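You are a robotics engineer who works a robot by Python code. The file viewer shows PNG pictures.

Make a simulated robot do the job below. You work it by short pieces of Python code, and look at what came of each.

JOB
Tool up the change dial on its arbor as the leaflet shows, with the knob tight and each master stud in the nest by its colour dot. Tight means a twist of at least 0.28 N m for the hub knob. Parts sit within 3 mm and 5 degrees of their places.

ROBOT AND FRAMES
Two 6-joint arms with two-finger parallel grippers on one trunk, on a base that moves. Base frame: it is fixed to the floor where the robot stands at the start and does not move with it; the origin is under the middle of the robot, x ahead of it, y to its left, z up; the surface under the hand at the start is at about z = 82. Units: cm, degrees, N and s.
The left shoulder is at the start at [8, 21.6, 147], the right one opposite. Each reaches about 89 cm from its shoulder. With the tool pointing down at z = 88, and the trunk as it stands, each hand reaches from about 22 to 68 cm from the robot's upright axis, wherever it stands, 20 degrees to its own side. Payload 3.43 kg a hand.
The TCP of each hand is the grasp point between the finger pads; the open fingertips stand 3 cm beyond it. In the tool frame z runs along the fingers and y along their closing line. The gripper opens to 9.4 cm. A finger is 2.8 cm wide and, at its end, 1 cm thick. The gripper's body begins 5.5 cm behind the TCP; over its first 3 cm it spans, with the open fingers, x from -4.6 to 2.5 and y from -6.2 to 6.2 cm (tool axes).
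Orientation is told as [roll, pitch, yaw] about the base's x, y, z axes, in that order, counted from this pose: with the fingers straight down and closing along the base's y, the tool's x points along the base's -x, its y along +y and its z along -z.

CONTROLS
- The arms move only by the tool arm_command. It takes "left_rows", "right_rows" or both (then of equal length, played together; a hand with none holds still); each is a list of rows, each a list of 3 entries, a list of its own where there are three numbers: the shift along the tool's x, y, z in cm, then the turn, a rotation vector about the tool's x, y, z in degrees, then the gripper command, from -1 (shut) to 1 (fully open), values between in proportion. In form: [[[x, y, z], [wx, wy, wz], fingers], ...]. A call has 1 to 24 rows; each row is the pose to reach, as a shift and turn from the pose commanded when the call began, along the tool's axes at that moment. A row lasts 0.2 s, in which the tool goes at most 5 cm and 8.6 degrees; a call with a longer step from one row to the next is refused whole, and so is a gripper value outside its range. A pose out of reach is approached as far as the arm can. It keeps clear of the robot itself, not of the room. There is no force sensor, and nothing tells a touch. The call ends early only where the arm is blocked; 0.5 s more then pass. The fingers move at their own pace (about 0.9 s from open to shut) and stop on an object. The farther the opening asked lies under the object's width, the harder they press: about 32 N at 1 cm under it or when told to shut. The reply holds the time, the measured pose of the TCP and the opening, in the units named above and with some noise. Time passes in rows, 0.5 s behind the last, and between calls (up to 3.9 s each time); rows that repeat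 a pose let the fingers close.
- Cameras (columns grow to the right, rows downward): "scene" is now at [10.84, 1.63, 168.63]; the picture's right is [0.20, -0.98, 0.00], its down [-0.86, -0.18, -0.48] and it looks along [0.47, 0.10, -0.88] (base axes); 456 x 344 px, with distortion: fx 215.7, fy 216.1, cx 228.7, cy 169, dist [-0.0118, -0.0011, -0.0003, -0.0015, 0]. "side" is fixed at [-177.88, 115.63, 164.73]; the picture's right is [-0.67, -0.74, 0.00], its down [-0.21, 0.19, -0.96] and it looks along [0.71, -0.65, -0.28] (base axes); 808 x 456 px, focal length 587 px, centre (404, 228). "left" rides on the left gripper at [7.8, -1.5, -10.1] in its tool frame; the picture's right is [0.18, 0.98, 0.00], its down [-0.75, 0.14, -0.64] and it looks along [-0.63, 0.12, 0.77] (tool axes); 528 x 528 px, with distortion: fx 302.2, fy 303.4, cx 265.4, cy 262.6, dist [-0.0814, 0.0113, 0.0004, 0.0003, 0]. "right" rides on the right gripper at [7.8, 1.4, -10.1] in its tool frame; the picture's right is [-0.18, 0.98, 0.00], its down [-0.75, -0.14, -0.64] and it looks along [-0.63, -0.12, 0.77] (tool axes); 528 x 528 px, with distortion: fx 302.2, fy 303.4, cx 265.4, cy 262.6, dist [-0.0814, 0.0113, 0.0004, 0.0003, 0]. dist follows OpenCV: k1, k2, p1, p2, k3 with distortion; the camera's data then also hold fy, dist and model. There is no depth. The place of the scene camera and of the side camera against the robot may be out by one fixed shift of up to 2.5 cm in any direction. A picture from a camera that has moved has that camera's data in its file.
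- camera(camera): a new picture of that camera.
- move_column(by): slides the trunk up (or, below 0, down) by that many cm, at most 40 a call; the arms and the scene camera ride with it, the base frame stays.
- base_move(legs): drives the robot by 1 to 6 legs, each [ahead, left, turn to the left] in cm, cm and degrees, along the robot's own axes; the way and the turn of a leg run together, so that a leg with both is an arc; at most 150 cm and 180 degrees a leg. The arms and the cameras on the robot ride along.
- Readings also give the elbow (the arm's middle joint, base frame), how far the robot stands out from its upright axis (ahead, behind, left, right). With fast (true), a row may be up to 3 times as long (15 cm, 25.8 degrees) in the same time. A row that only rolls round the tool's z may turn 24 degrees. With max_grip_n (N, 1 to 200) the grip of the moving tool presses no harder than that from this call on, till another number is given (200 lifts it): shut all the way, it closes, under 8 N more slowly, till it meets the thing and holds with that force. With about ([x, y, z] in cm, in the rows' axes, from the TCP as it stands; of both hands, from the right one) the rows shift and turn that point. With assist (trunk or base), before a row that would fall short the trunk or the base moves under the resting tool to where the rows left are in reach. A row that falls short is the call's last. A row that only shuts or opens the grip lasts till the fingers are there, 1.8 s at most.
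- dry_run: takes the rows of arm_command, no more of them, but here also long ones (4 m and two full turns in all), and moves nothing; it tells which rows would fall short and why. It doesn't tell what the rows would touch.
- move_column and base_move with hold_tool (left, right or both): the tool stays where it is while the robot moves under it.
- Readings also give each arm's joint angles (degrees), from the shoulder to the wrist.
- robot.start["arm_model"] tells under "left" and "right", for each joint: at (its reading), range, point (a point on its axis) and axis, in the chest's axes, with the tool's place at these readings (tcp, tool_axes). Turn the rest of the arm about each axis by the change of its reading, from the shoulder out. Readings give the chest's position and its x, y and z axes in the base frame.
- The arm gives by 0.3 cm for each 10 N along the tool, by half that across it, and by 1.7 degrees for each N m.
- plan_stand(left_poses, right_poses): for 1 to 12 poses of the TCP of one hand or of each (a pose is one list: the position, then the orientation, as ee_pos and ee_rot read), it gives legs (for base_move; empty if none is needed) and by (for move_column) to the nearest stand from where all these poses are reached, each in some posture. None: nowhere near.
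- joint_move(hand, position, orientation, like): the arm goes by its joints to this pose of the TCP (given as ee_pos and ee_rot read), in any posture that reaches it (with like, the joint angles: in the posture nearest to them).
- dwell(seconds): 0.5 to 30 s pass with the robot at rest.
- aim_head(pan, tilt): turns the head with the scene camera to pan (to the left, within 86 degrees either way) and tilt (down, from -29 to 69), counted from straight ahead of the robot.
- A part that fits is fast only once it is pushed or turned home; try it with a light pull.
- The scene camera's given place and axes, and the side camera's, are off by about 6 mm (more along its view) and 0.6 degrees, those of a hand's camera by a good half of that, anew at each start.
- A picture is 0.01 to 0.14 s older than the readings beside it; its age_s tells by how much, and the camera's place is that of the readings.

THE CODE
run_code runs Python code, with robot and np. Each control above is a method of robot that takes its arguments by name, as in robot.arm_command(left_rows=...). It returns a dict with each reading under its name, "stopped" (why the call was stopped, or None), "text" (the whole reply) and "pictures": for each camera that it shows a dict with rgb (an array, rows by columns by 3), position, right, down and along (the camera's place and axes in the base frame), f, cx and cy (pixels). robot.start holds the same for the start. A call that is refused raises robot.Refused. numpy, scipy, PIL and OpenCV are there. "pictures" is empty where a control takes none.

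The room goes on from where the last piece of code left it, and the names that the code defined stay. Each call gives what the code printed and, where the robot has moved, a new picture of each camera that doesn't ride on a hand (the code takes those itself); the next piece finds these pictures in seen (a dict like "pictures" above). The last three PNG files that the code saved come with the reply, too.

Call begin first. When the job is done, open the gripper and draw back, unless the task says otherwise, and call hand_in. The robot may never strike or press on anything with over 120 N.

Request:
begin()

```text
The code runs in /workdir/runs/start0.
time: 0.0
left_ee_pos: [37.51, 42.83, 100.06]
left_ee_rot: [0.0, 0.0, 0.0]
left_opening: 9.41
left_joint angles: [35.7, 3.3, 0.0, 110.6, 0.0, -113.9, -35.7]
left_elbow: [12.69, 24.84, 110.95]
right_ee_pos: [61.39, 8.04, 114.42]
right_ee_rot: [-0.1, 0.0, 0.1]
right_opening: 9.41
right_joint angles: [-29.0, 49.9, 0.0, 62.0, 0.0, -112.0, 29.0]
right_elbow: [34.47, -6.84, 126.65]
trunk travel left (down, up): [-80.1, 3.9]
robot x, y, heading: [0.19, -0.03, -0.2]
stands out: [66.6, 33.2, 49.0, 31.0]
chest position: [0.14, -0.01, 146.91]
chest axes: [[1.0, 0.0, -0.0002], [0.0, 1.0, -0.0001], [0.0002, 0.0001, 1.0]]
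head pan, tilt: [11.7, 61.5]
at 0 s; pictures: scene, side
```

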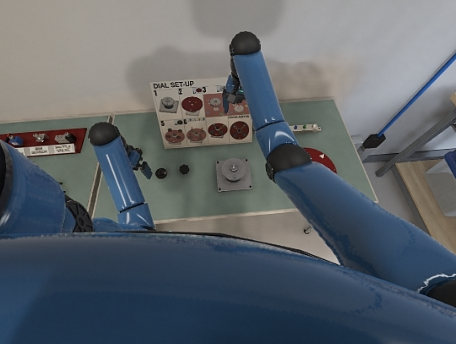

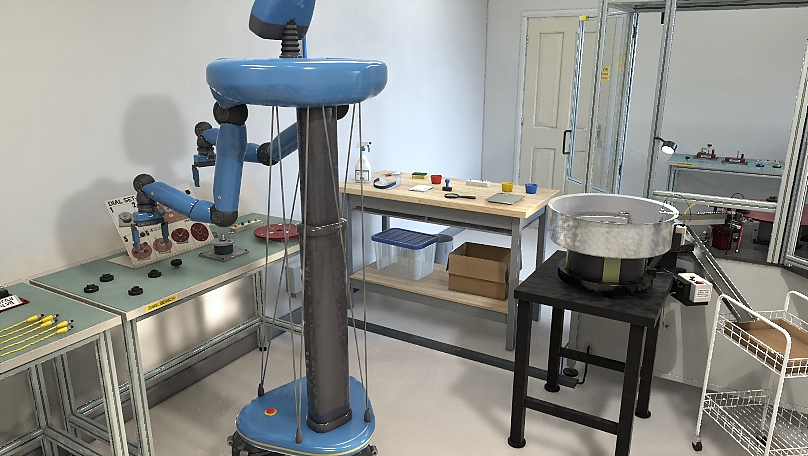

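```python
from PIL import Image
import json
print({k:(v if k not in('pictures','text') else '...') for k,v in robot.start.items()})
def save(name,rgb,s=1):
    im=Image.fromarray(np.asarray(rgb).astype(np.uint8))
    if s!=1: im=im.resize((int(im.width*s),int(im.height*s)),Image.LANCZOS)
    im.save(name+'.png')
for c in ['left','right']:
    r=robot.camera(camera=c)
    p=r['pictures'][c]
    print({k:v for k,v in p.items() if k!='rgb'})
    save(c,p['rgb'],2)
save('scene',robot.start['pictures']['scene']['rgb'],3)
```

```text
{'stopped': None, 'text': '...', 'time': 0.0, 'left_ee_pos': [37.51, 42.83, 100.06], 'left_ee_rot': [0.0, 0.0, 0.0], 'left_opening': 9.41, 'left_joint angles': [35.7, 3.3, 0.0, 110.6, 0.0, -113.9, -35.7], 'left_elbow': [12.69, 24.84, 110.95], 'right_ee_pos': [61.39, 8.04, 114.42], 'right_ee_rot': [-0.1, 0.0, 0.1], 'right_opening': 9.41, 'right_joint angles': [-29.0, 49.9, 0.0, 62.0, 0.0, -112.0, 29.0], 'right_elbow': [34.47, -6.84, 126.65], 'trunk travel left (down, up)': [-80.1, 3.9], 'robot x, y, heading': [0.19, -0.03, -0.2], 'stands out': [66.6, 33.2, 49.0, 31.0], 'chest position': [0.14, -0.01, 146.91], 'chest axes': [[1.0, 0.0, -0.0002], [0.0, 1.0, -0.0001], [0.0002, 0.0001, 1.0]], 'head pan, tilt': [11.7, 61.5], 'pictures': '...', 'arm_model': {'left': {'at': [35.73, 3.34, 0.0, 110.6, 0.02, -113.92, -35.68], 'range': [[-107.0, 107.0], [-66.0, 124.0], [0.0, 0.0], [2.0, 147.0], [-164.0, 164.0], [-115.0, 115.0], [-172.0, 172.0]], 'point': [[7.96, 21.55, 10.21], [7.97, 21.55, 0.03], [8.48, 21.92, -10.83], [12.69, 24.94, -35.94], [21.45, 31.24, -35.2], [37.47, 42.76, -26.43], [37.47, 42.76, -33.43]], 'axis': [[-0.0002, -0.0001, 1.0], [0.5839, -0.8118, 0.0], [0.0, 0.0, 0.0], [0.5839, -0.8118, 0.0], [-0.7419, -0.5336, -0.406], [0.5838, -0.8119, 0.0004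], [-0.0007, -0.0001, 1.0]], 'slides': [False, False, False, False, False, False, False], 'tcp': [37.48, 42.76, -46.93], 'tool_axes': [[-1.0, -0.0007, -0.0007], [-0.0007, 1.0, 0.0001], [0.0007, 0.0001, -1.0]]}, 'right': {'at': [-28.98, 49.94, 0.0, 62.03, -0.01, -111.97, 28.97], 'range': [[-107.0, 107.0], [-66.0, 124.0], [0.0, 0.0], [2.0, 147.0], [-164.0, 164.0], [-115.0, 115.0], [-172.0, 172.0]], 'point': [[7.96, -21.58, 10.21], [7.97, -21.58, 0.02], [15.25, -17.55, -6.98], [34.32, -6.98, -20.47], [43.78, -1.75, -20.1], [61.29, 7.95, -12.01], [61.3, 7.95, -19.01]], 'axis': [[0.0002, 0.0001, -1.0], [0.4845, -0.8748, 0.0], [0.0, 0.0, 0.0], [0.4845, -0.8748, 0.0], [0.8112, 0.4493, 0.3742], [0.4844, -0.8748, 0.0001], [0.0002, 0.0, -1.0]], 'slides': [False, False, False, False, False, False, False], 'tcp': [61.3, 7.95, -32.51], 'tool_axes': [[-1.0, -0.0001, -0.0002], [-0.0001, 1.0, 0.0], [0.0002, 0.0, -1.0]]}}}
{'position': array([ 29.78,  41.36, 110.11]), 'right': array([-0.1834,  0.9831, -0.0018]), 'down': array([0.7523, 0.1416, 0.6434]), 'along': array([ 0.6328,  0.1166, -0.7655]), 'f': 302.2, 'cx': 265.4, 'cy': 262.6, 'fy': 303.4, 'dist': array([-0.0814,  0.0113,  0.0004,  0.0003,  0.    ]), 'model': 'radial', 'age_s': 0.026}
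{'position': array([ 53.63,   9.45, 124.5 ]), 'right': array([ 1.837e-01,  9.830e-01, -1.000e-04]), 'down': array([ 0.7545, -0.1409,  0.6411]), 'along': array([ 0.6301, -0.1178, -0.7674]), 'f': 302.2, 'cx': 265.4, 'cy': 262.6, 'fy': 303.4, 'dist': array([-0.0814,  0.0113,  0.0004,  0.0003,  0.    ]), 'model': 'radial', 'age_s': 0.045}
at 0 s; pictures: left.png, right.png, scene.png
```

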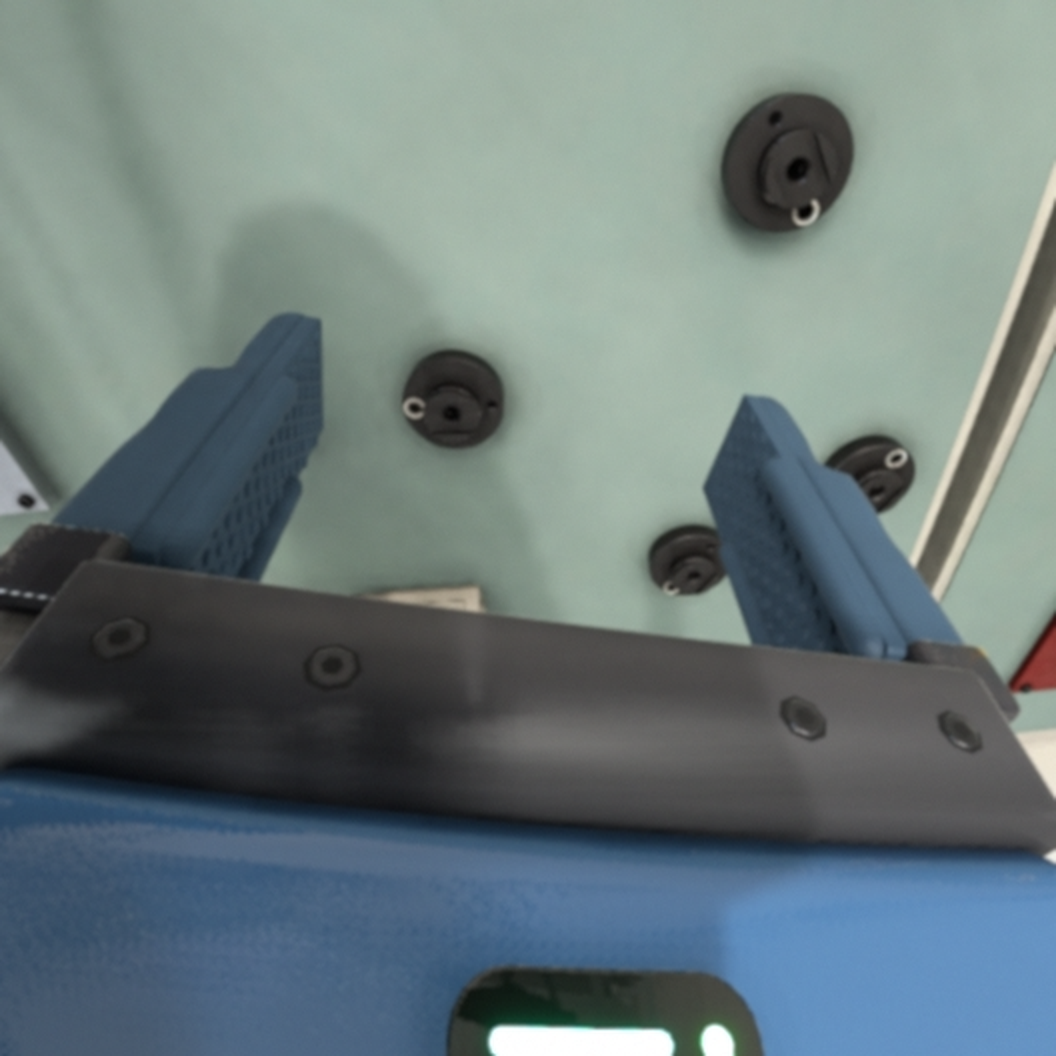

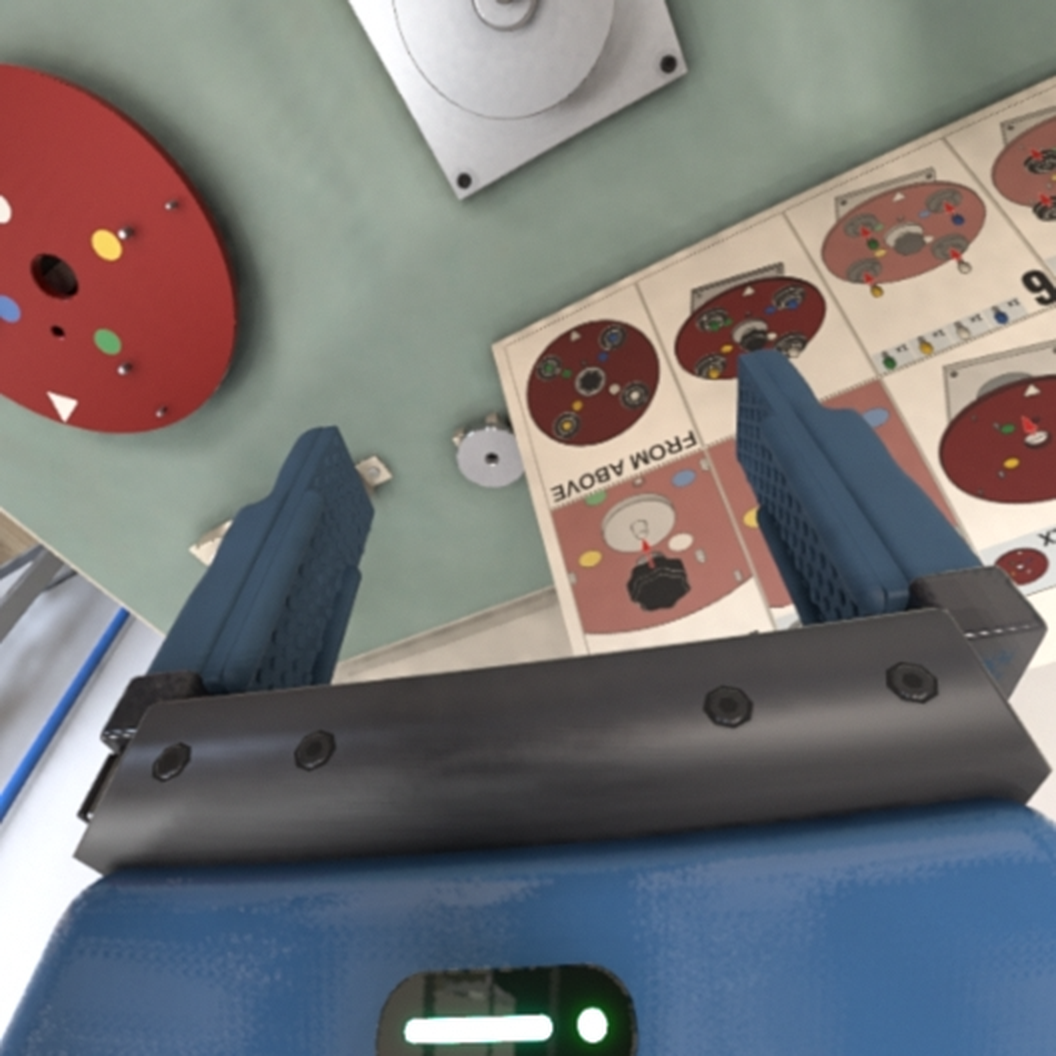

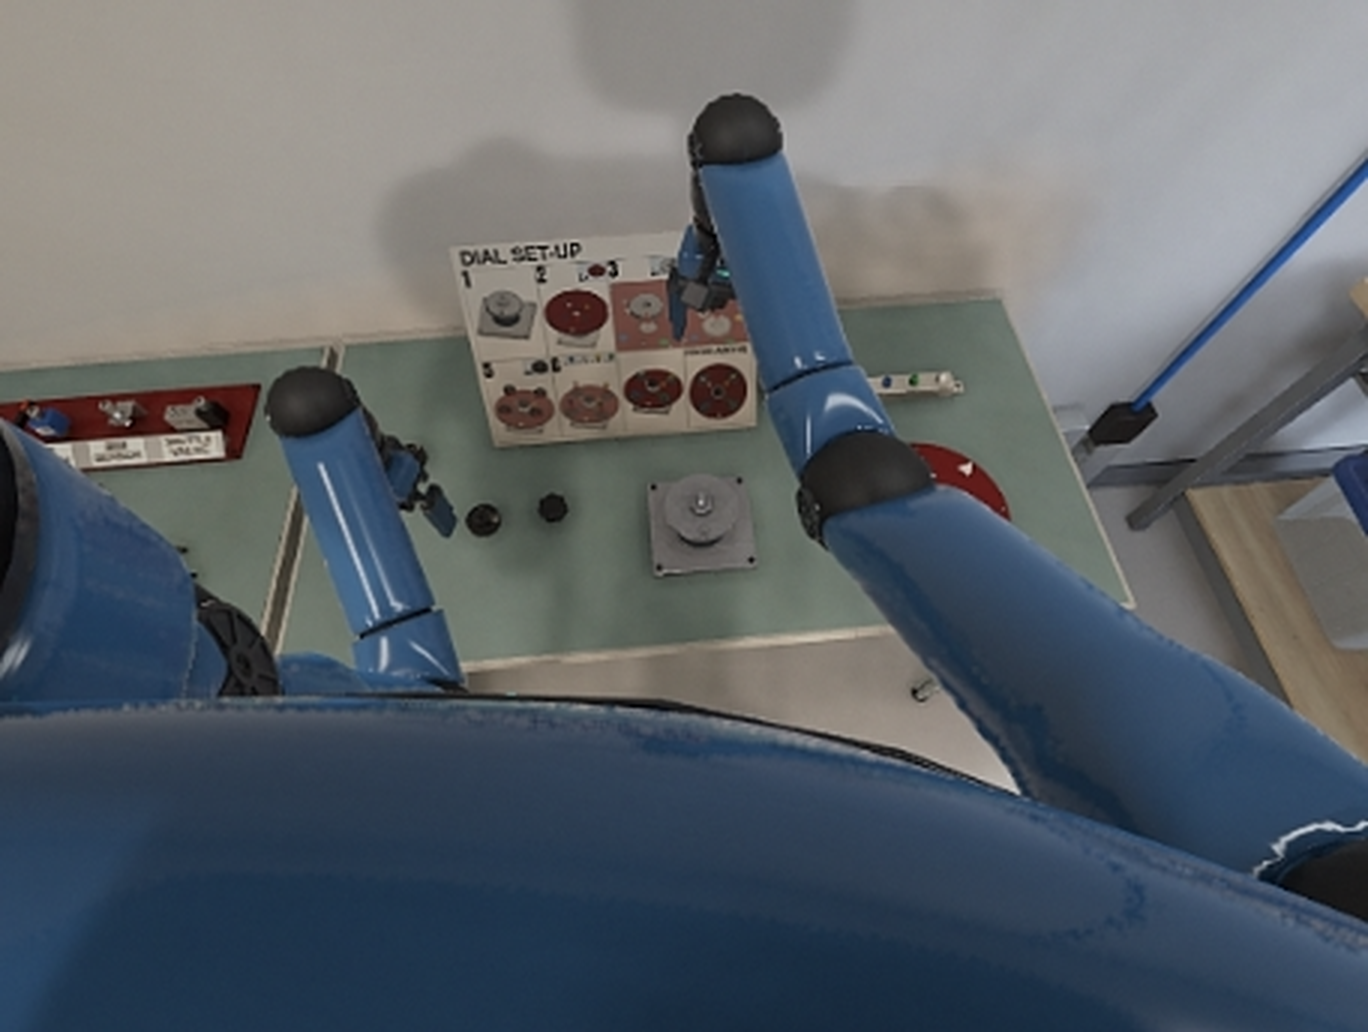

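```python
import cv2
from scipy.spatial.transform import Rotation as Rot, Slerp
np.set_printoptions(precision=3,suppress=True,linewidth=150)
R0=np.diag([-1.,1,-1])
def rpy2R(r): return Rot.from_euler('xyz',r,degrees=True).as_matrix()@R0
def R2rpy(R): return Rot.from_matrix(R@R0.T).as_euler('xyz',degrees=True)
def Kof(p): return np.array([[p['f'],0,p['cx']],[0,p.get('fy',p['f']),p['cy']],[0,0,1.]])
def Dof(p): return np.array(p.get('dist',np.zeros(5)),float)
def Cof(p):
    M=np.array([p['right'],p['down'],p['along']],float).T
    u,s,vt=np.linalg.svd(M); return u@vt
def ray(p,uv):
    uv=np.array(uv,float).reshape(-1,1,2)
    n=cv2.undistortPointsIter(uv,Kof(p),Dof(p),None,None,(cv2.TERM_CRITERIA_COUNT|cv2.TERM_CRITERIA_EPS,50,1e-9)).reshape(-1,2)
    d=np.c_[n,np.ones(len(n))]@Cof(p).T
    return d/np.linalg.norm(d,axis=1,keepdims=True)
def onz(p,uv,z):
    d=ray(p,uv); o=np.array(p['position'],float)
    P=o+d*((z-o[2])/d[:,2:3])
    return P[0] if len(P)==1 else P
def proj(p,P):
    P=np.array(P,float).reshape(-1,3)
    Q=(P-np.array(p['position']))@Cof(p)
    uv,_=cv2.projectPoints(Q,np.zeros(3),np.zeros(3),Kof(p),Dof(p))
    uv=uv.reshape(-1,2)
    return uv[0] if len(uv)==1 else uv
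def tri(obs):
    A=np.zeros((3,3));b=np.zeros(3)
    for p,uv in obs:
        d=ray(p,uv)[0];o=np.array(p['position'],float)
        M=np.eye(3)-np.outer(d,d);A+=M;b+=M@o
    X=np.linalg.solve(A,b)
    return X,[np.round(proj(p,X)-np.array(uv),1) for p,uv in obs]
S0=robot.start['pictures']['scene']
for n,uv in dict(leafBL=(494,447),leafBR=(757,426),knob=(553,507),nest=(484,520),arbBL=(655,576),arbBR=(759,568),arbTL=(648,481),arbTR=(743,475),rackR=(962,385),tabFR=(1133,605),tabBR=(1002,298),tabFL=(270,680),tabBL=(342,345)).items():
    print(n,onz(S0,np.array(uv)/3,82))
r=robot.camera(camera='right');PR=r['pictures']['right']
print(r['text'])
for n,uv in dict(leafBR=(494,343),arbTR=(463,198),arbTL=(687,72),dial=(55,275),washer=(490,457),rackL=(375,470),rackR=(205,545)).items():
    print(n,onz(PR,np.array(uv)/2,82))
PL=robot.camera(camera='left')['pictures']['left']
for n,uv in dict(n1=(453,398),n2=(788,162),n3=(688,560),n4=(870,475),leafBL=(478,588),arb=(48,510)).items():
    print(n,onz(PL,np.array(uv)/2,82.5))
```

```text
leafBL [61.385 43.522 82.   ]
leafBR [73.999  2.83  82.   ]
knob [52.813 30.992 82.   ]
nest [48.57  40.511 82.   ]
arbBL [44.956 13.244 82.   ]
arbBR [49.217 -1.247 82.   ]
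arbTL [60.22  17.883 82.   ]
arbTR [64.295  3.568 82.   ]
rackR [ 89.561 -30.157  82.   ]
tabFR [ 54.285 -54.226  82.   ]
tabBR [112.028 -37.503  82.   ]
tabFL [19.97  60.182 82.   ]
tabBL [76.454 77.224 82.   ]
taken
leafBR [70.89  3.46 82.  ]
arbTR [60.882  3.653 82.   ]
arbTL [56.497 18.161 82.   ]
dial [ 59.388 -26.306  82.   ]
washer [80.599  0.925 82.   ]
rackL [80.041 -9.067 82.   ]
rackR [ 85.177 -28.467  82.   ]
n1 [45.042 40.121 82.5  ]
n2 [31.663 52.35  82.5  ]
n3 [53.575 55.825 82.5  ]
n4 [45.348 63.914 82.5  ]
leafBL [58.501 43.149 82.5  ]
arb [56.902 16.039 82.5  ]
at 0 s; pictures: none, as the robot has not moved
```

```python
r=robot.camera(camera='left'); print([k for k in r.keys()])
LAST={'r':robot.start}
CMD={}
GR={'left':1.0,'right':1.0}
def meas(h,r=None):
    r=r or LAST['r']
    return np.array(r[h+'_ee_pos'],float),rpy2R(r[h+'_ee_rot'])
def sync(h):
    CMD[h]=meas(h)
for h in('left','right'): sync(h)
def mkrows(h,poses):
    p0,Rc=CMD[h]
    return [[[float(x) for x in Rc.T@(np.array(p)-p0)],[float(x) for x in Rot.from_matrix(Rc.T@R).as_rotvec(degrees=True)],float(g)] for p,R,g in poses]
def interp(p0,Ra,p1,Rb,g,step=3.,astep=7.):
    rv=Rot.from_matrix(Ra.T@Rb).as_rotvec()
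    n=int(max(1,np.ceil(np.linalg.norm(p1-p0)/step-1e-6),np.ceil(np.degrees(np.linalg.norm(rv))/astep-1e-6)))
    return [(p0+(p1-p0)*i/n,Ra@Rot.from_rotvec(rv*i/n).as_matrix(),g) for i in range(1,n+1)]
def status(h):
    r=LAST['r'];p,R=meas(h)
    print(h,'t',r['time'],'pos',p,'rot',r[h+'_ee_rot'],'open',r[h+'_opening'],'err',p-CMD[h][0],'aerr',Rot.from_matrix(R@CMD[h][1].T).as_rotvec(degrees=True).round(2),'q',r[h+'_joint angles'],'stopped',r['stopped'])
def play(h,poses,quiet=False,**kw):
    for i in range(0,len(poses),24):
        ch=poses[i:i+24]
        r=robot.arm_command(**{h+'_rows':mkrows(h,ch)},**kw)
        LAST['r']=r
        CMD[h]=(np.array(ch[-1][0],float),ch[-1][1]);GR[h]=ch[-1][2]
        if r['stopped']:
            print('STOPPED',r['text']); status(h); sync(h); return False
    if not quiet: status(h)
    return True
def asR(R):
    R=np.array(R,float)
    return rpy2R(R) if R.shape==(3,) else R
def goto(h,p=None,R=None,g=None,step=3.,astep=7.,hold=0,quiet=False,**kw):
    p0,Ra=CMD[h]
    p=p0 if p is None else np.array(p,float)
    R=Ra if R is None else asR(R)
    g=GR[h] if g is None else g
    poses=interp(p0,Ra,p,R,g,step,astep)
    return play(h,poses+[poses[-1]]*hold,quiet,**kw)
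def dry(h,poses):
    r=robot.dry_run(**{h+'_rows':mkrows(h,[(p,asR(R),GR[h]) for p,R in poses])})
    print(r['text'])
def shot(h,name=None,s=2,rot=False):
    r=robot.camera(camera=h);p=r['pictures'][h]
    if name: save(name,p['rgb'][::-1,::-1] if rot else p['rgb'],s)
    return p
dry('left',[([45,30,112],[0,-45,5])])
dry('right',[([45,-15,112],[0,0,0])])
```

```text
['stopped', 'text', 'taken', 'pictures']
every row is in reach
right hand would fall short: row 1 (row 1: joint 5 at its end (1 is at the shoulder); short by 26.1 cm and 0.0 degrees; no clear posture reaches the last pose from here; it does with the base -20.0 cm ahead and 0.0 to the left; it does with the tool turned by [21.0, -21.0, 0.0] degrees about the base axes; with assist the robot looks for a place from which the rows are in reach)
at 0 s; pictures: scene, side
```

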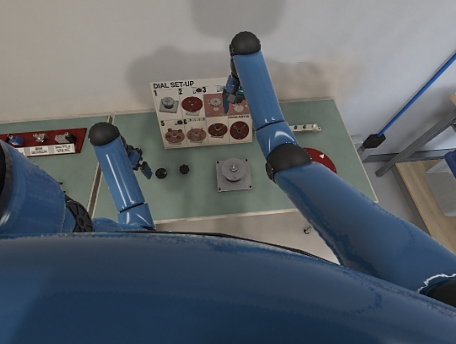

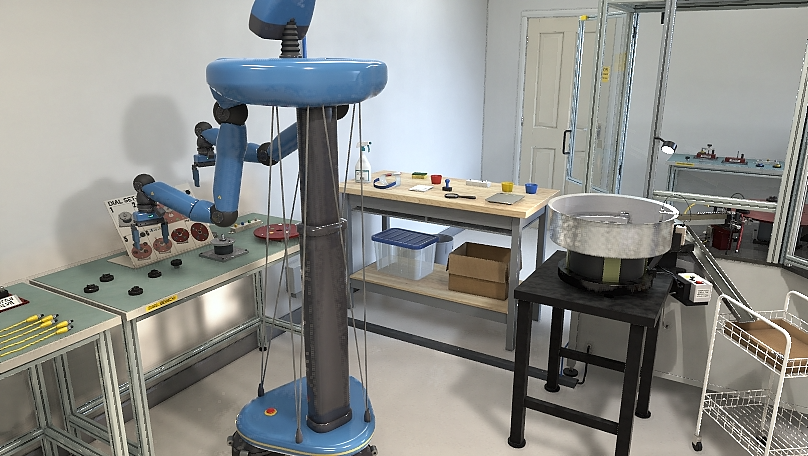

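```python
SD=robot.start['pictures']['side']
print(tri([(S0,(450/3,246/3)),(SD,(104,201))]))
print(tri([(S0,(494/3,447/3)),(SD,(137,267))]))
dry('right',[([62,-20,108],[0,0,0])])
dry('left',[([50,33,108],[0,-35,15])])
```

```text
(array([ 77.407,  48.946, 107.097]), [array([-0.2, -0.3]), array([0.3, 0.2])])
(array([62.011, 44.151, 81.318]), [array([-0.4, -0.5]), array([0.7, 0.4])])
right hand would fall short: row 1 (row 1: joint 5 at its end (1 is at the shoulder); short by 16.7 cm and 0.0 degrees; another posture of the arm reaches the last pose; with assist the robot looks for a place from which the rows are in reach)
every row is in reach
at 0 s; pictures: scene, side
```

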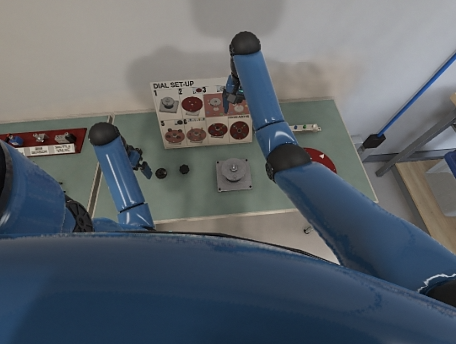

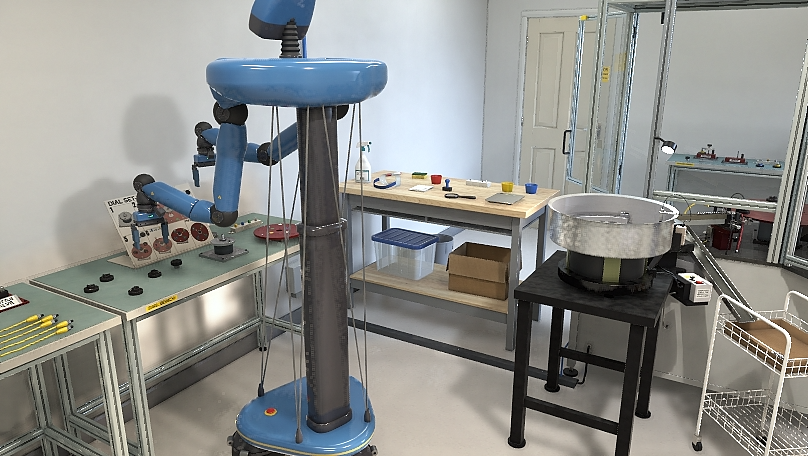

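```python
AM=robot.start['arm_model']
from scipy.optimize import least_squares
def chest():
    r=LAST['r']; return np.array(r['chest position'],float),np.array(r['chest axes'],float).T
def fk(h,q,ch=None):
    m=AM[h];T=np.eye(4)
    for i in range(7):
        a=np.array(m['axis'][i],float)
        if np.linalg.norm(a)<.5: continue
        a/=np.linalg.norm(a);pt=np.array(m['point'][i])
        Ri=Rot.from_rotvec(a*np.radians(q[i]-m['at'][i])).as_matrix()
        Ti=np.eye(4);Ti[:3,:3]=Ri;Ti[:3,3]=pt-Ri@pt;T=T@Ti
    p=T[:3,:3]@np.array(m['tcp'])+T[:3,3];R=T[:3,:3]@np.array(m['tool_axes']).T
    cp,cR=ch or chest()
    return cp+cR@p,cR@R
IDX=[0,1,3,4,5,6]
def ik(h,p,R,q0=None,ch=None):
    R=asR(R);q0=np.array(q0 if q0 is not None else LAST['r'][h+'_joint angles'],float)
    def f(x):
        q=q0.copy();q[IDX]=x;pp,RR=fk(h,q,ch)
        return np.r_[pp-np.array(p),30*Rot.from_matrix(RR@R.T).as_rotvec()]
    s=least_squares(f,q0[IDX]);q=q0.copy();q[IDX]=s.x
    rg=np.array(AM[h]['range']);mg=np.minimum(q-rg[:,0],rg[:,1]-q)[IDX].min()
    return q.round(1),round(float(np.linalg.norm(s.fun)),2),round(float(mg),1)
for z in (86,92,98,104,110):
    print(z,[(d,ik('right',[8+d,-21.6,z],[0,0,0])[0][5],ik('right',[8+d,-21.6,z],[0,0,0])[1]) for d in (20,30,40,50,55,60,65)])
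```

```text
86 [(20, np.float64(-86.0), 0.0), (30, np.float64(-89.4), 0.0), (40, np.float64(-87.7), 0.0), (50, np.float64(-79.2), 0.0), (55, np.float64(-65.3), 0.0), (60, np.float64(-59.0), 3.37), (65, np.float64(-57.4), 7.04)]
92 [(20, np.float64(-96.5), 0.0), (30, np.float64(-100.1), 0.0), (40, np.float64(-98.7), 0.0), (50, np.float64(-91.6), 0.0), (55, np.float64(-84.5), 0.0), (60, np.float64(-66.1), 0.59), (65, np.float64(-63.9), 4.36)]
98 [(20, np.float64(-107.7), 0.0), (30, np.float64(-111.1), 0.0), (40, np.float64(-109.2), 0.0), (50, np.float64(-102.4), 0.0), (55, np.float64(-96.4), 0.0), (60, np.float64(-86.5), 0.0), (65, np.float64(-70.6), 2.08)]
104 [(20, np.float64(-120.2), 0.0), (30, np.float64(-122.6), 0.0), (40, np.float64(-119.6), 0.0), (50, np.float64(-112.2), 0.0), (55, np.float64(-106.5), 0.0), (60, np.float64(-98.3), 0.0), (65, np.float64(-77.3), 0.21)]
110 [(20, np.float64(-134.5), 0.0), (30, np.float64(-134.7), 0.0), (40, np.float64(-129.9), 0.0), (50, np.float64(-121.5), 0.0), (55, np.float64(-115.6), 0.0), (60, np.float64(-107.9), 0.0), (65, np.float64(-95.1), 0.0)]
at 0 s; pictures: none, as the robot has not moved
```

```python
def check(h,p,R,p0=None,Ra=None,n=6):
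    if p0 is None: p0,Ra=CMD[h]
    R=asR(R);Ra=asR(Ra);p=np.array(p,float);p0=np.array(p0,float)
    rv=Rot.from_matrix(Ra.T@R).as_rotvec();q=None;worst=999;e=0
    for i in range(1,n+1):
        q,err,mg=ik(h,p0+(p-p0)*i/n,Ra@Rot.from_rotvec(rv*i/n).as_matrix(),q)
        worst=min(worst,mg);e=max(e,err)
    return q,e,worst
print(check('right',[61.4,8,114.4],[0,-25,0]))
print(check('right',[58,-28,108],[0,-25,0],[61.4,8,114.4],[0,-25,0]))
print(check('left',[50,28,106],[0,-40,15]))
goto('right',[59,6,114.4],[0,-25,0])
goto('right',[56,-28,108],[0,-25,0])
goto('left',[50,28,106],[0,-40,15])
pl=shot('left','left',2,True);pr=shot('right','right',2,True)
```

```text
(array([-33.5,  36.2,   0. ,  84.7, -13.7, -99.3,  28.7]), 0, 4.3)
(array([  8.8,  14.8,   0. , 107.3,   3.7, -97.3,  -7.5]), 0, 13.6)
(array([  6. ,  -6.8,   0. , 124. ,  -5.9, -77.6,   8.2]), 0, 5.0)
right t 1.3 pos [ 58.86   5.77 114.45] rot [0.3, -24.9, -0.1] open 9.41 err [-0.14 -0.23  0.05] aerr [0.27 0.1  0.03] q [-32.9, 31.5, 0.0, 93.2, -13.3, -102.9, 27.4] stopped None
right t 4.3 pos [ 55.93 -28.17 107.76] rot [0.3, -24.8, -0.1] open 9.41 err [-0.07 -0.17 -0.24] aerr [0.27 0.2  0.03] q [9.6, 12.1, 0.0, 110.8, 4.4, -98.4, -8.1] stopped None
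left t 6.2 pos [ 49.94  27.92 105.93] rot [0.2, -39.9, 14.7] open 9.41 err [-0.06 -0.08 -0.07] aerr [ 0.12  0.14 -0.17] q [5.6, -6.9, 0.0, 123.7, -6.2, -77.3, 8.4] stopped None
at 6 s; pictures: scene, side, left.png, right.png
```

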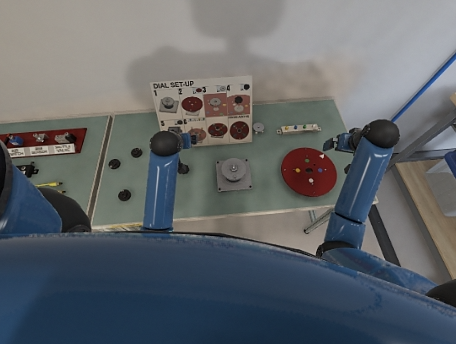

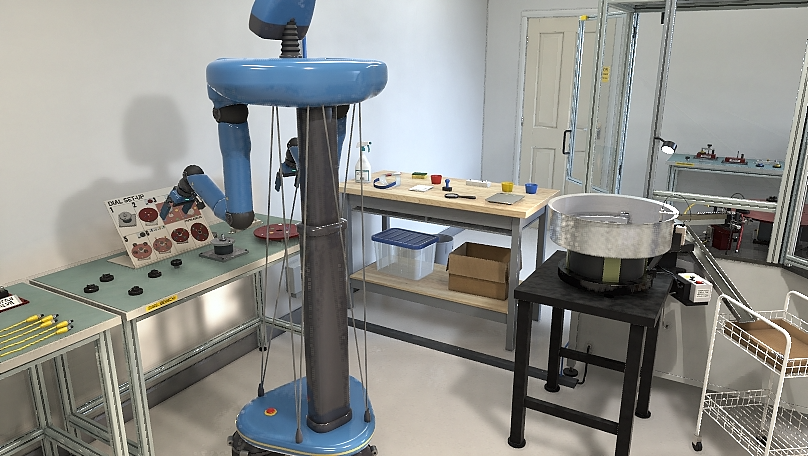

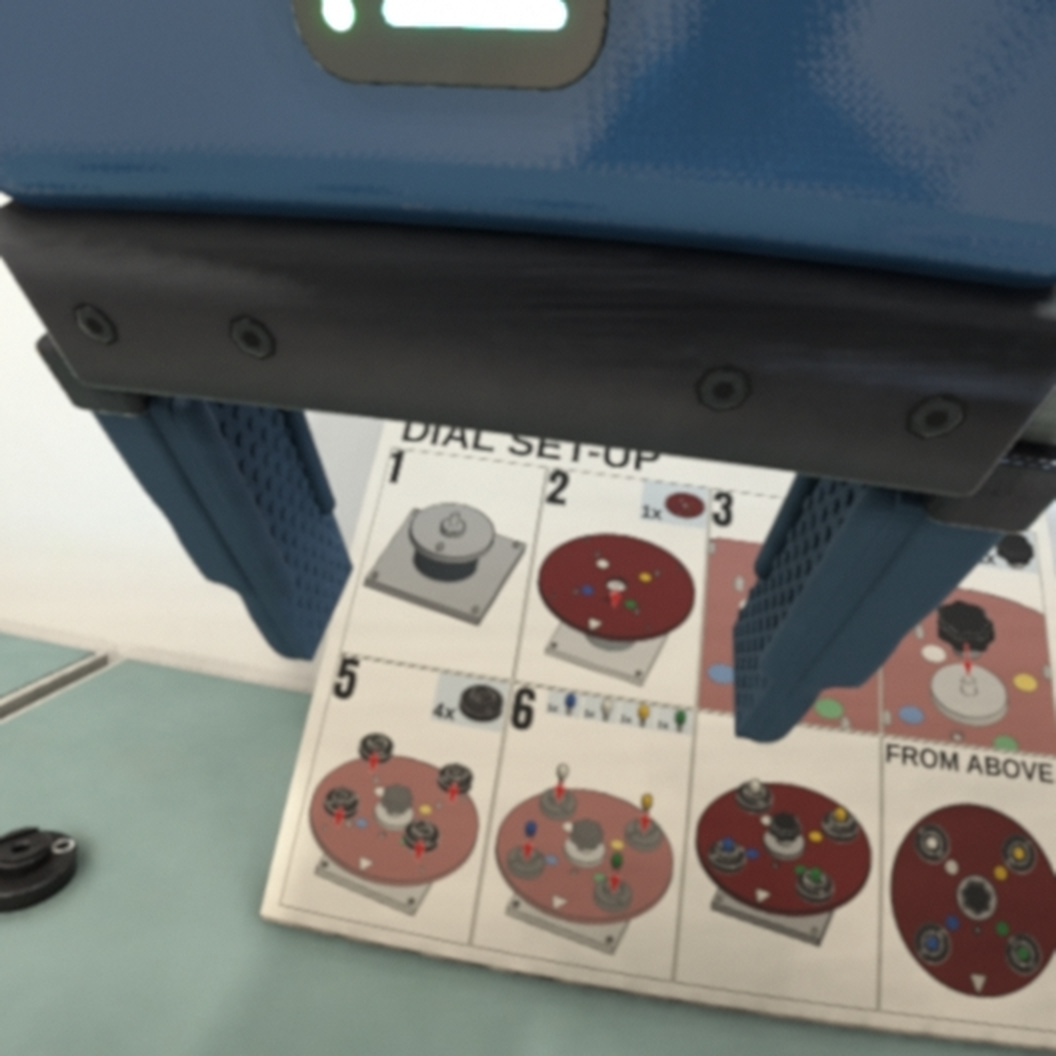

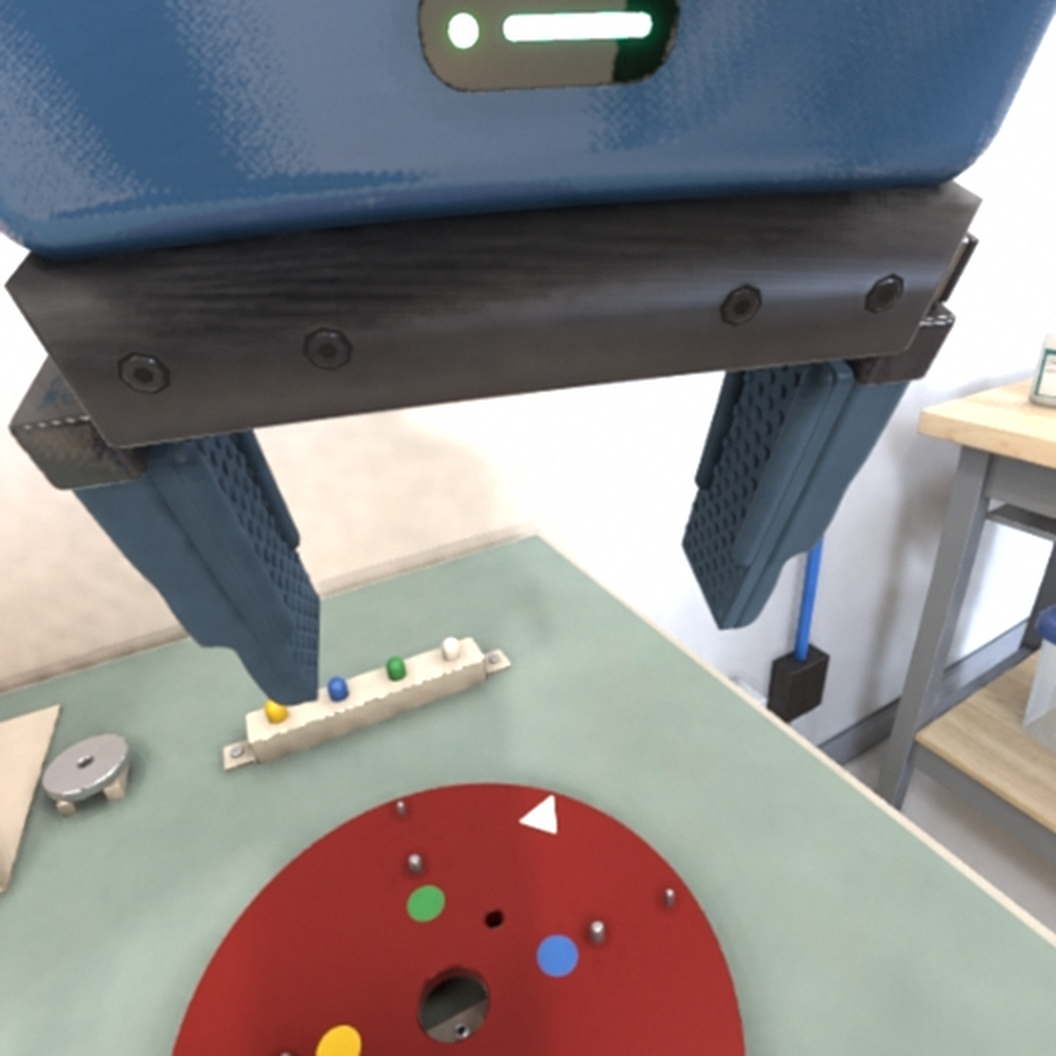

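```python
def camtool(h,p,r=None):
    pos,R=meas(h,r)
    return R.T@(np.array(p['position'])-pos),R.T@Cof(p)
CT={'left':camtool('left',pl),'right':camtool('right',pr)}
print(CT)
def lookpose(h,T,R,uv,d):
    R=asR(R);c,M=CT[h]
    v=np.array([(uv[0]-265.4)/302.2,(uv[1]-262.6)/303.4,1]);v/=np.linalg.norm(v)
    return np.array(T)-R@M@v*d-R@c
BL=np.array([58.5,43.1,82.]);BR=np.array([70.9,3.5,82.]);ex=(BR-BL)/np.linalg.norm(BR-BL)
n_=np.array([-ex[1],ex[0],0]);up=n_*np.cos(np.radians(58))+np.array([0,0,1])*np.sin(np.radians(58));nn=np.cross(ex,up)
print(ex,up,nn)
def onplane(p,uv,P0,n):
    d=ray(p,uv)[0];o=np.array(p['position']);return o+d*((P0-o)@n)/(d@n)
for uv in[(262,915),(385,422),(452,550),(618,590),(395,820),(985,900)]:
    X=onplane(pl,(527.5-uv[0]/2,527.5-uv[1]/2),BL,nn);print(uv,X,(X-BL)@ex,(X-BL)@up)
LP={}
for nm,(a,b) in dict(p12=(11,19),p56=(11,7),p78=(31,7),p34=(31,19)).items():
    T=BL+ex*a+up*b;R=rpy2R([0,-40,14]);P=lookpose('left',T,R,(265,125),22)
    tip=P+R@np.array([0,0,3.])
    print(nm,P,(tip-BL)@nn,ik('left',P,R));LP[nm]=(P,R)
```

```text
{'left': (array([  7.874,  -1.481, -10.082]), array([[ 0.182, -0.753, -0.633],
       [ 0.983,  0.139,  0.117],
       [ 0.   , -0.643,  0.766]])), 'right': (array([  7.64 ,   1.586, -10.167]), array([[-0.183, -0.753, -0.632],
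       [ 0.983, -0.141, -0.117],
       [-0.001, -0.643,  0.766]]))}
[ 0.299 -0.954  0.   ] [0.506 0.158 0.848] [-0.809 -0.253  0.53 ]
(262, 915) [58.155 43.492 81.66 ] -0.47714635210006423 -0.4003641305989465
(385, 422) [ 73.35   48.442 107.234] -0.6600580943976458 29.75523564131432
(452, 550) [70.946 40.968 99.987] 5.754133836248198 21.21042622201792
(618, 590) [73.524 30.745 99.036] 16.280273732832477 20.08882338658321
(395, 820) [62.92  38.639 86.618] 5.577609041915107 5.445136460319836
(985, 900) [72.556  8.084 86.721] 37.61650757525069 5.567100875149319
p12 [ 65.88   34.683 107.929] 7.050456206898002 (array([ 12.5,  19.7,   0. ,  94.2,  -1. , -73.9,   1.4]), 0.0, 41.1)
p56 [59.811 32.783 97.753] 7.050456206898011 (array([ 11.7,   6.8,   0. ,  93.3,  -1.7, -60.2,   2.6]), 0.0, 53.7)
p78 [65.788 13.697 97.753] 7.05045620689801 (array([-13.7,  17.4,   0. ,  79. , -19.9, -61.3,  31.8]), 0.0, 53.7)
p34 [ 71.856  15.597 107.929] 7.050456206898008 (array([-10.1,  28.6,   0. ,  79.9, -16. , -71.8,  24. ]), 0.0, 43.2)
at 6 s; pictures: none, as the robot has not moved
```

```python
LF={}
for nm in ['p56','p12','p34','p78']:
    goto('left',*LP[nm]);LF[nm]=shot('left')
def rect(p,a0,a1,b0,b1,s=50):
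    a,b=np.meshgrid(np.arange(a0,a1,1/s),np.arange(b1,b0,-1/s))
    P=BL+a[...,None]*ex+b[...,None]*up
    uv=proj(p,P.reshape(-1,3)).reshape(a.shape+(2,)).astype(np.float32)
    return cv2.remap(np.asarray(p['rgb']),uv[...,0],uv[...,1],cv2.INTER_CUBIC)
save('a',rect(LF['p12'],-1,22,12,29,55));save('b',rect(LF['p34'],20,43,12,29,55));save('c',rect(LF['p56'],-1,22,-1,15,55))
```

```text
left t 7.8 pos [59.9  32.86 97.68] rot [0.1, -39.8, 14.0] open 9.41 err [ 0.089  0.077 -0.073] aerr [0.03 0.21 0.06] q [11.6, 7.0, 0.0, 93.3, -2.0, -60.5, 3.0] stopped None
left t 9.1 pos [ 66.05  34.6  107.86] rot [0.1, -39.9, 14.1] open 9.41 err [ 0.17  -0.083 -0.069] aerr [0.05 0.12 0.16] q [12.1, 19.9, 0.0, 94.2, -1.5, -74.3, 1.9] stopped None
left t 11.1 pos [ 71.73  15.61 107.85] rot [0.2, -39.8, 14.2] open 9.41 err [-0.126  0.013 -0.079] aerr [0.1  0.23 0.33] q [-10.3, 28.7, 0.0, 80.1, -16.3, -72.3, 24.3] stopped None
left t 12.5 pos [65.65 13.88 97.48] rot [0.1, -39.8, 14.2] open 9.41 err [-0.138  0.183 -0.273] aerr [0.03 0.21 0.26] q [-13.8, 17.2, 0.0, 79.2, -20.1, -61.5, 32.1] stopped None
at 12 s; pictures: scene, side, a.png, b.png, c.png
```

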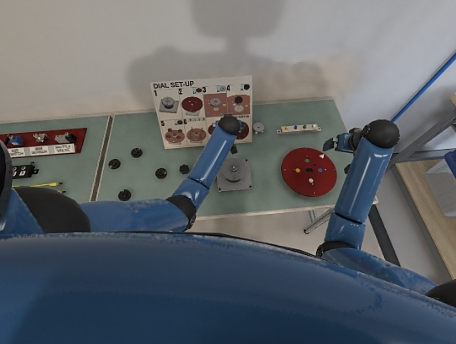

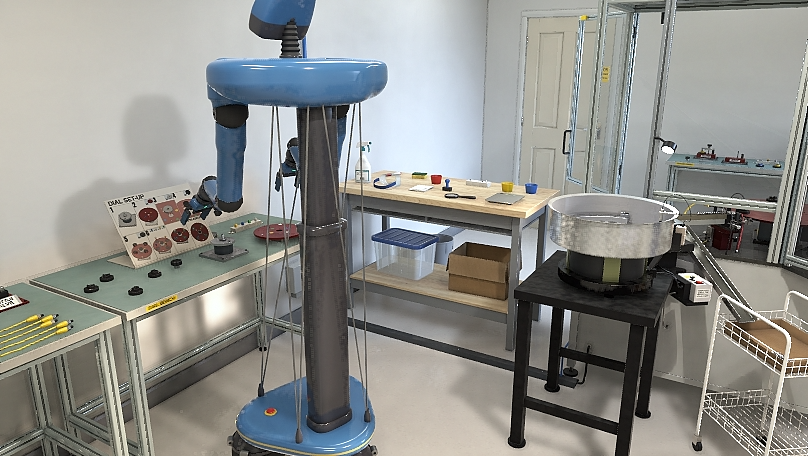

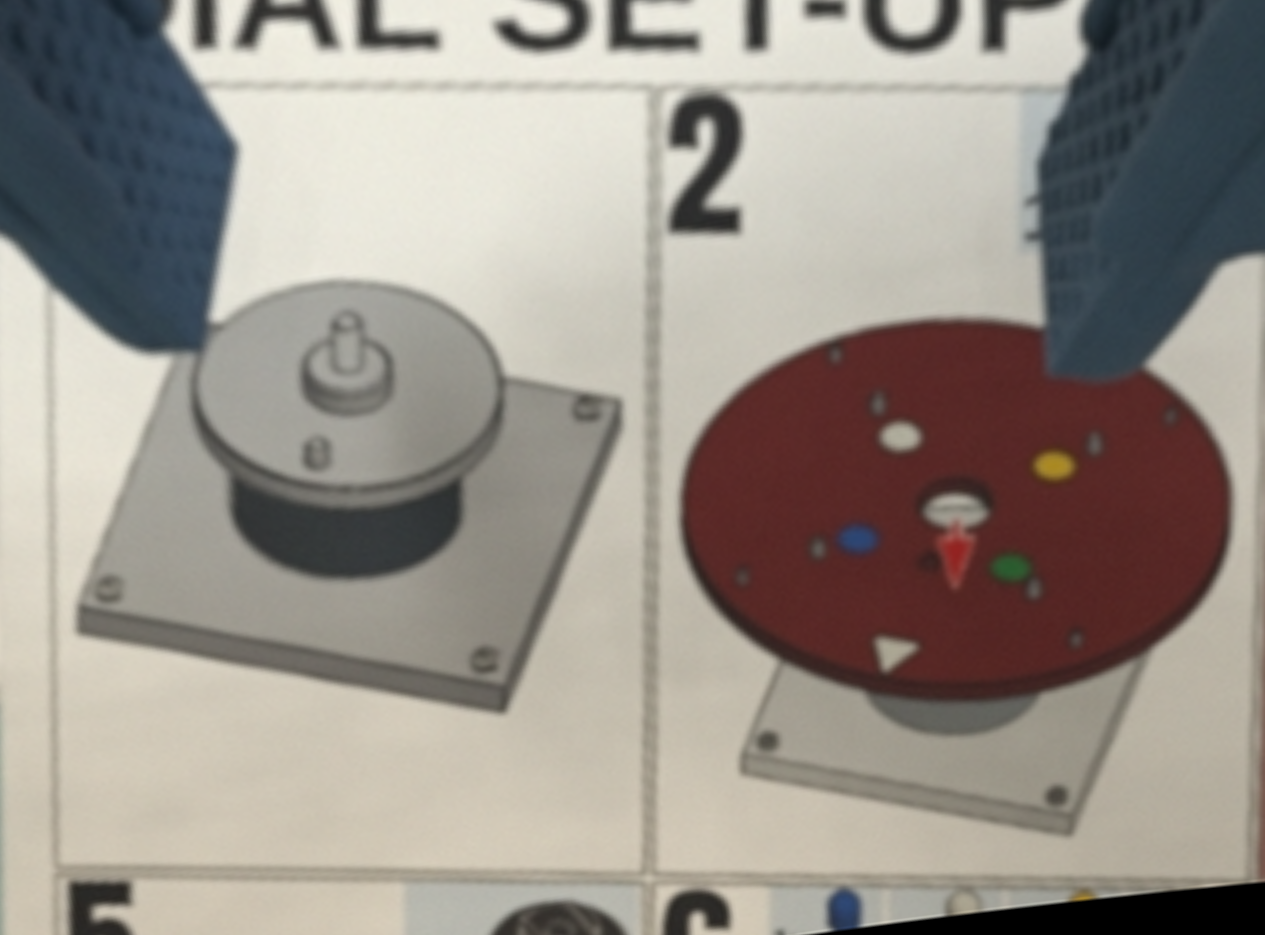

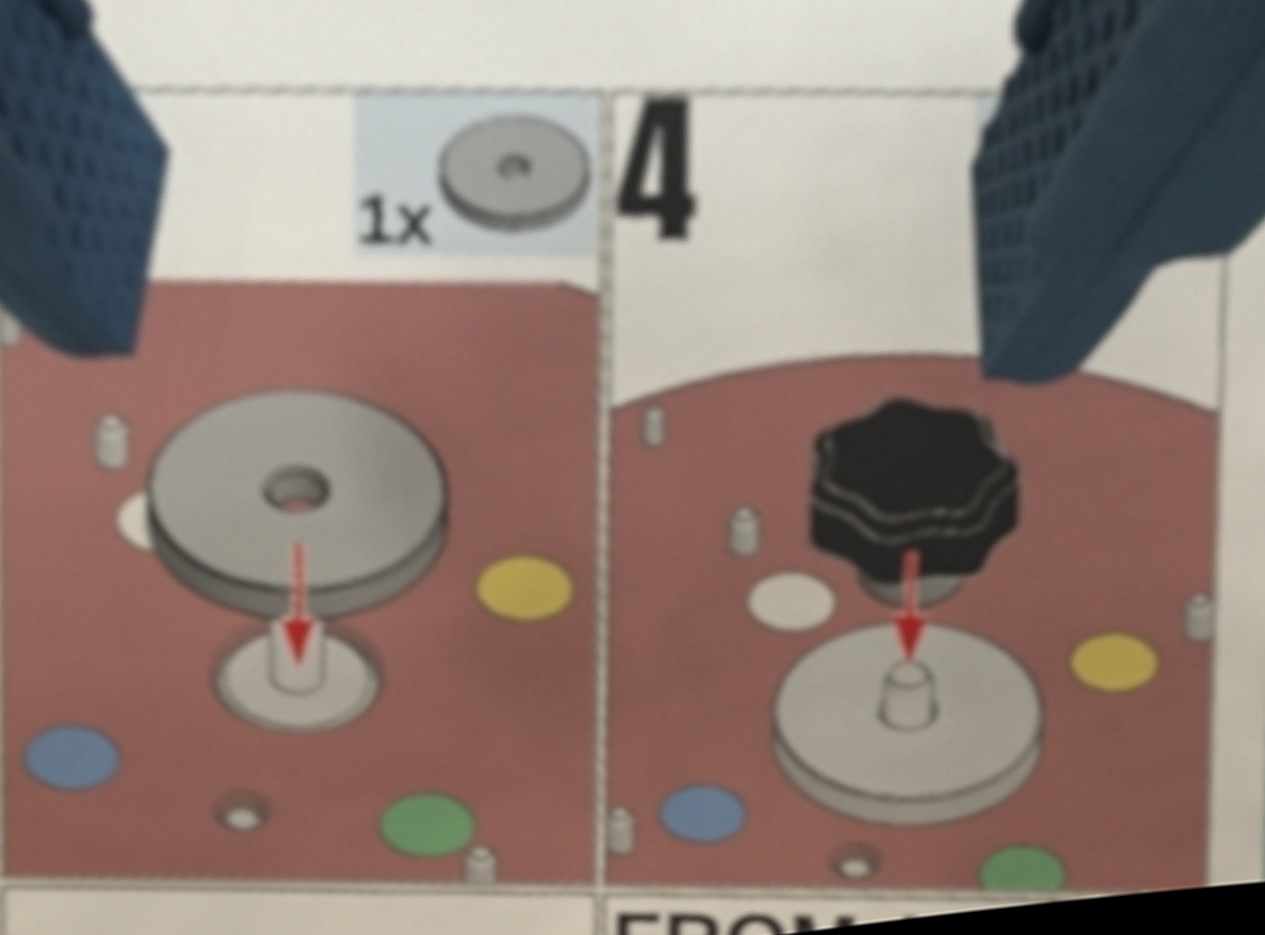

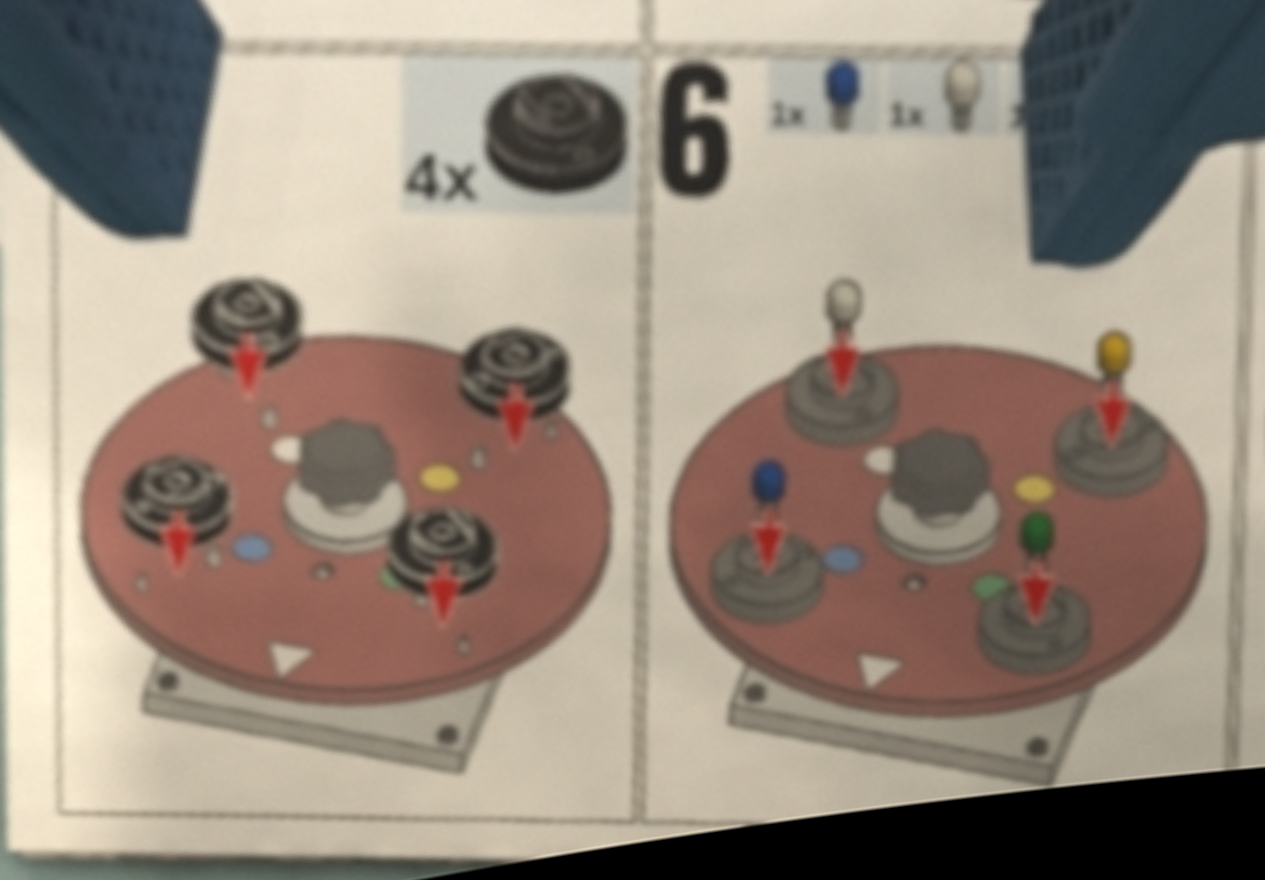

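```python
save('a',rect(LF['p78'],20,43,-1,15,55));save('b',LF['p78']['rgb'][::-1,::-1],2)
save('c',seen['scene']['rgb'][60:230,90:370],4.5)
```

```text
at 12 s; pictures: a.png, b.png, c.png
```

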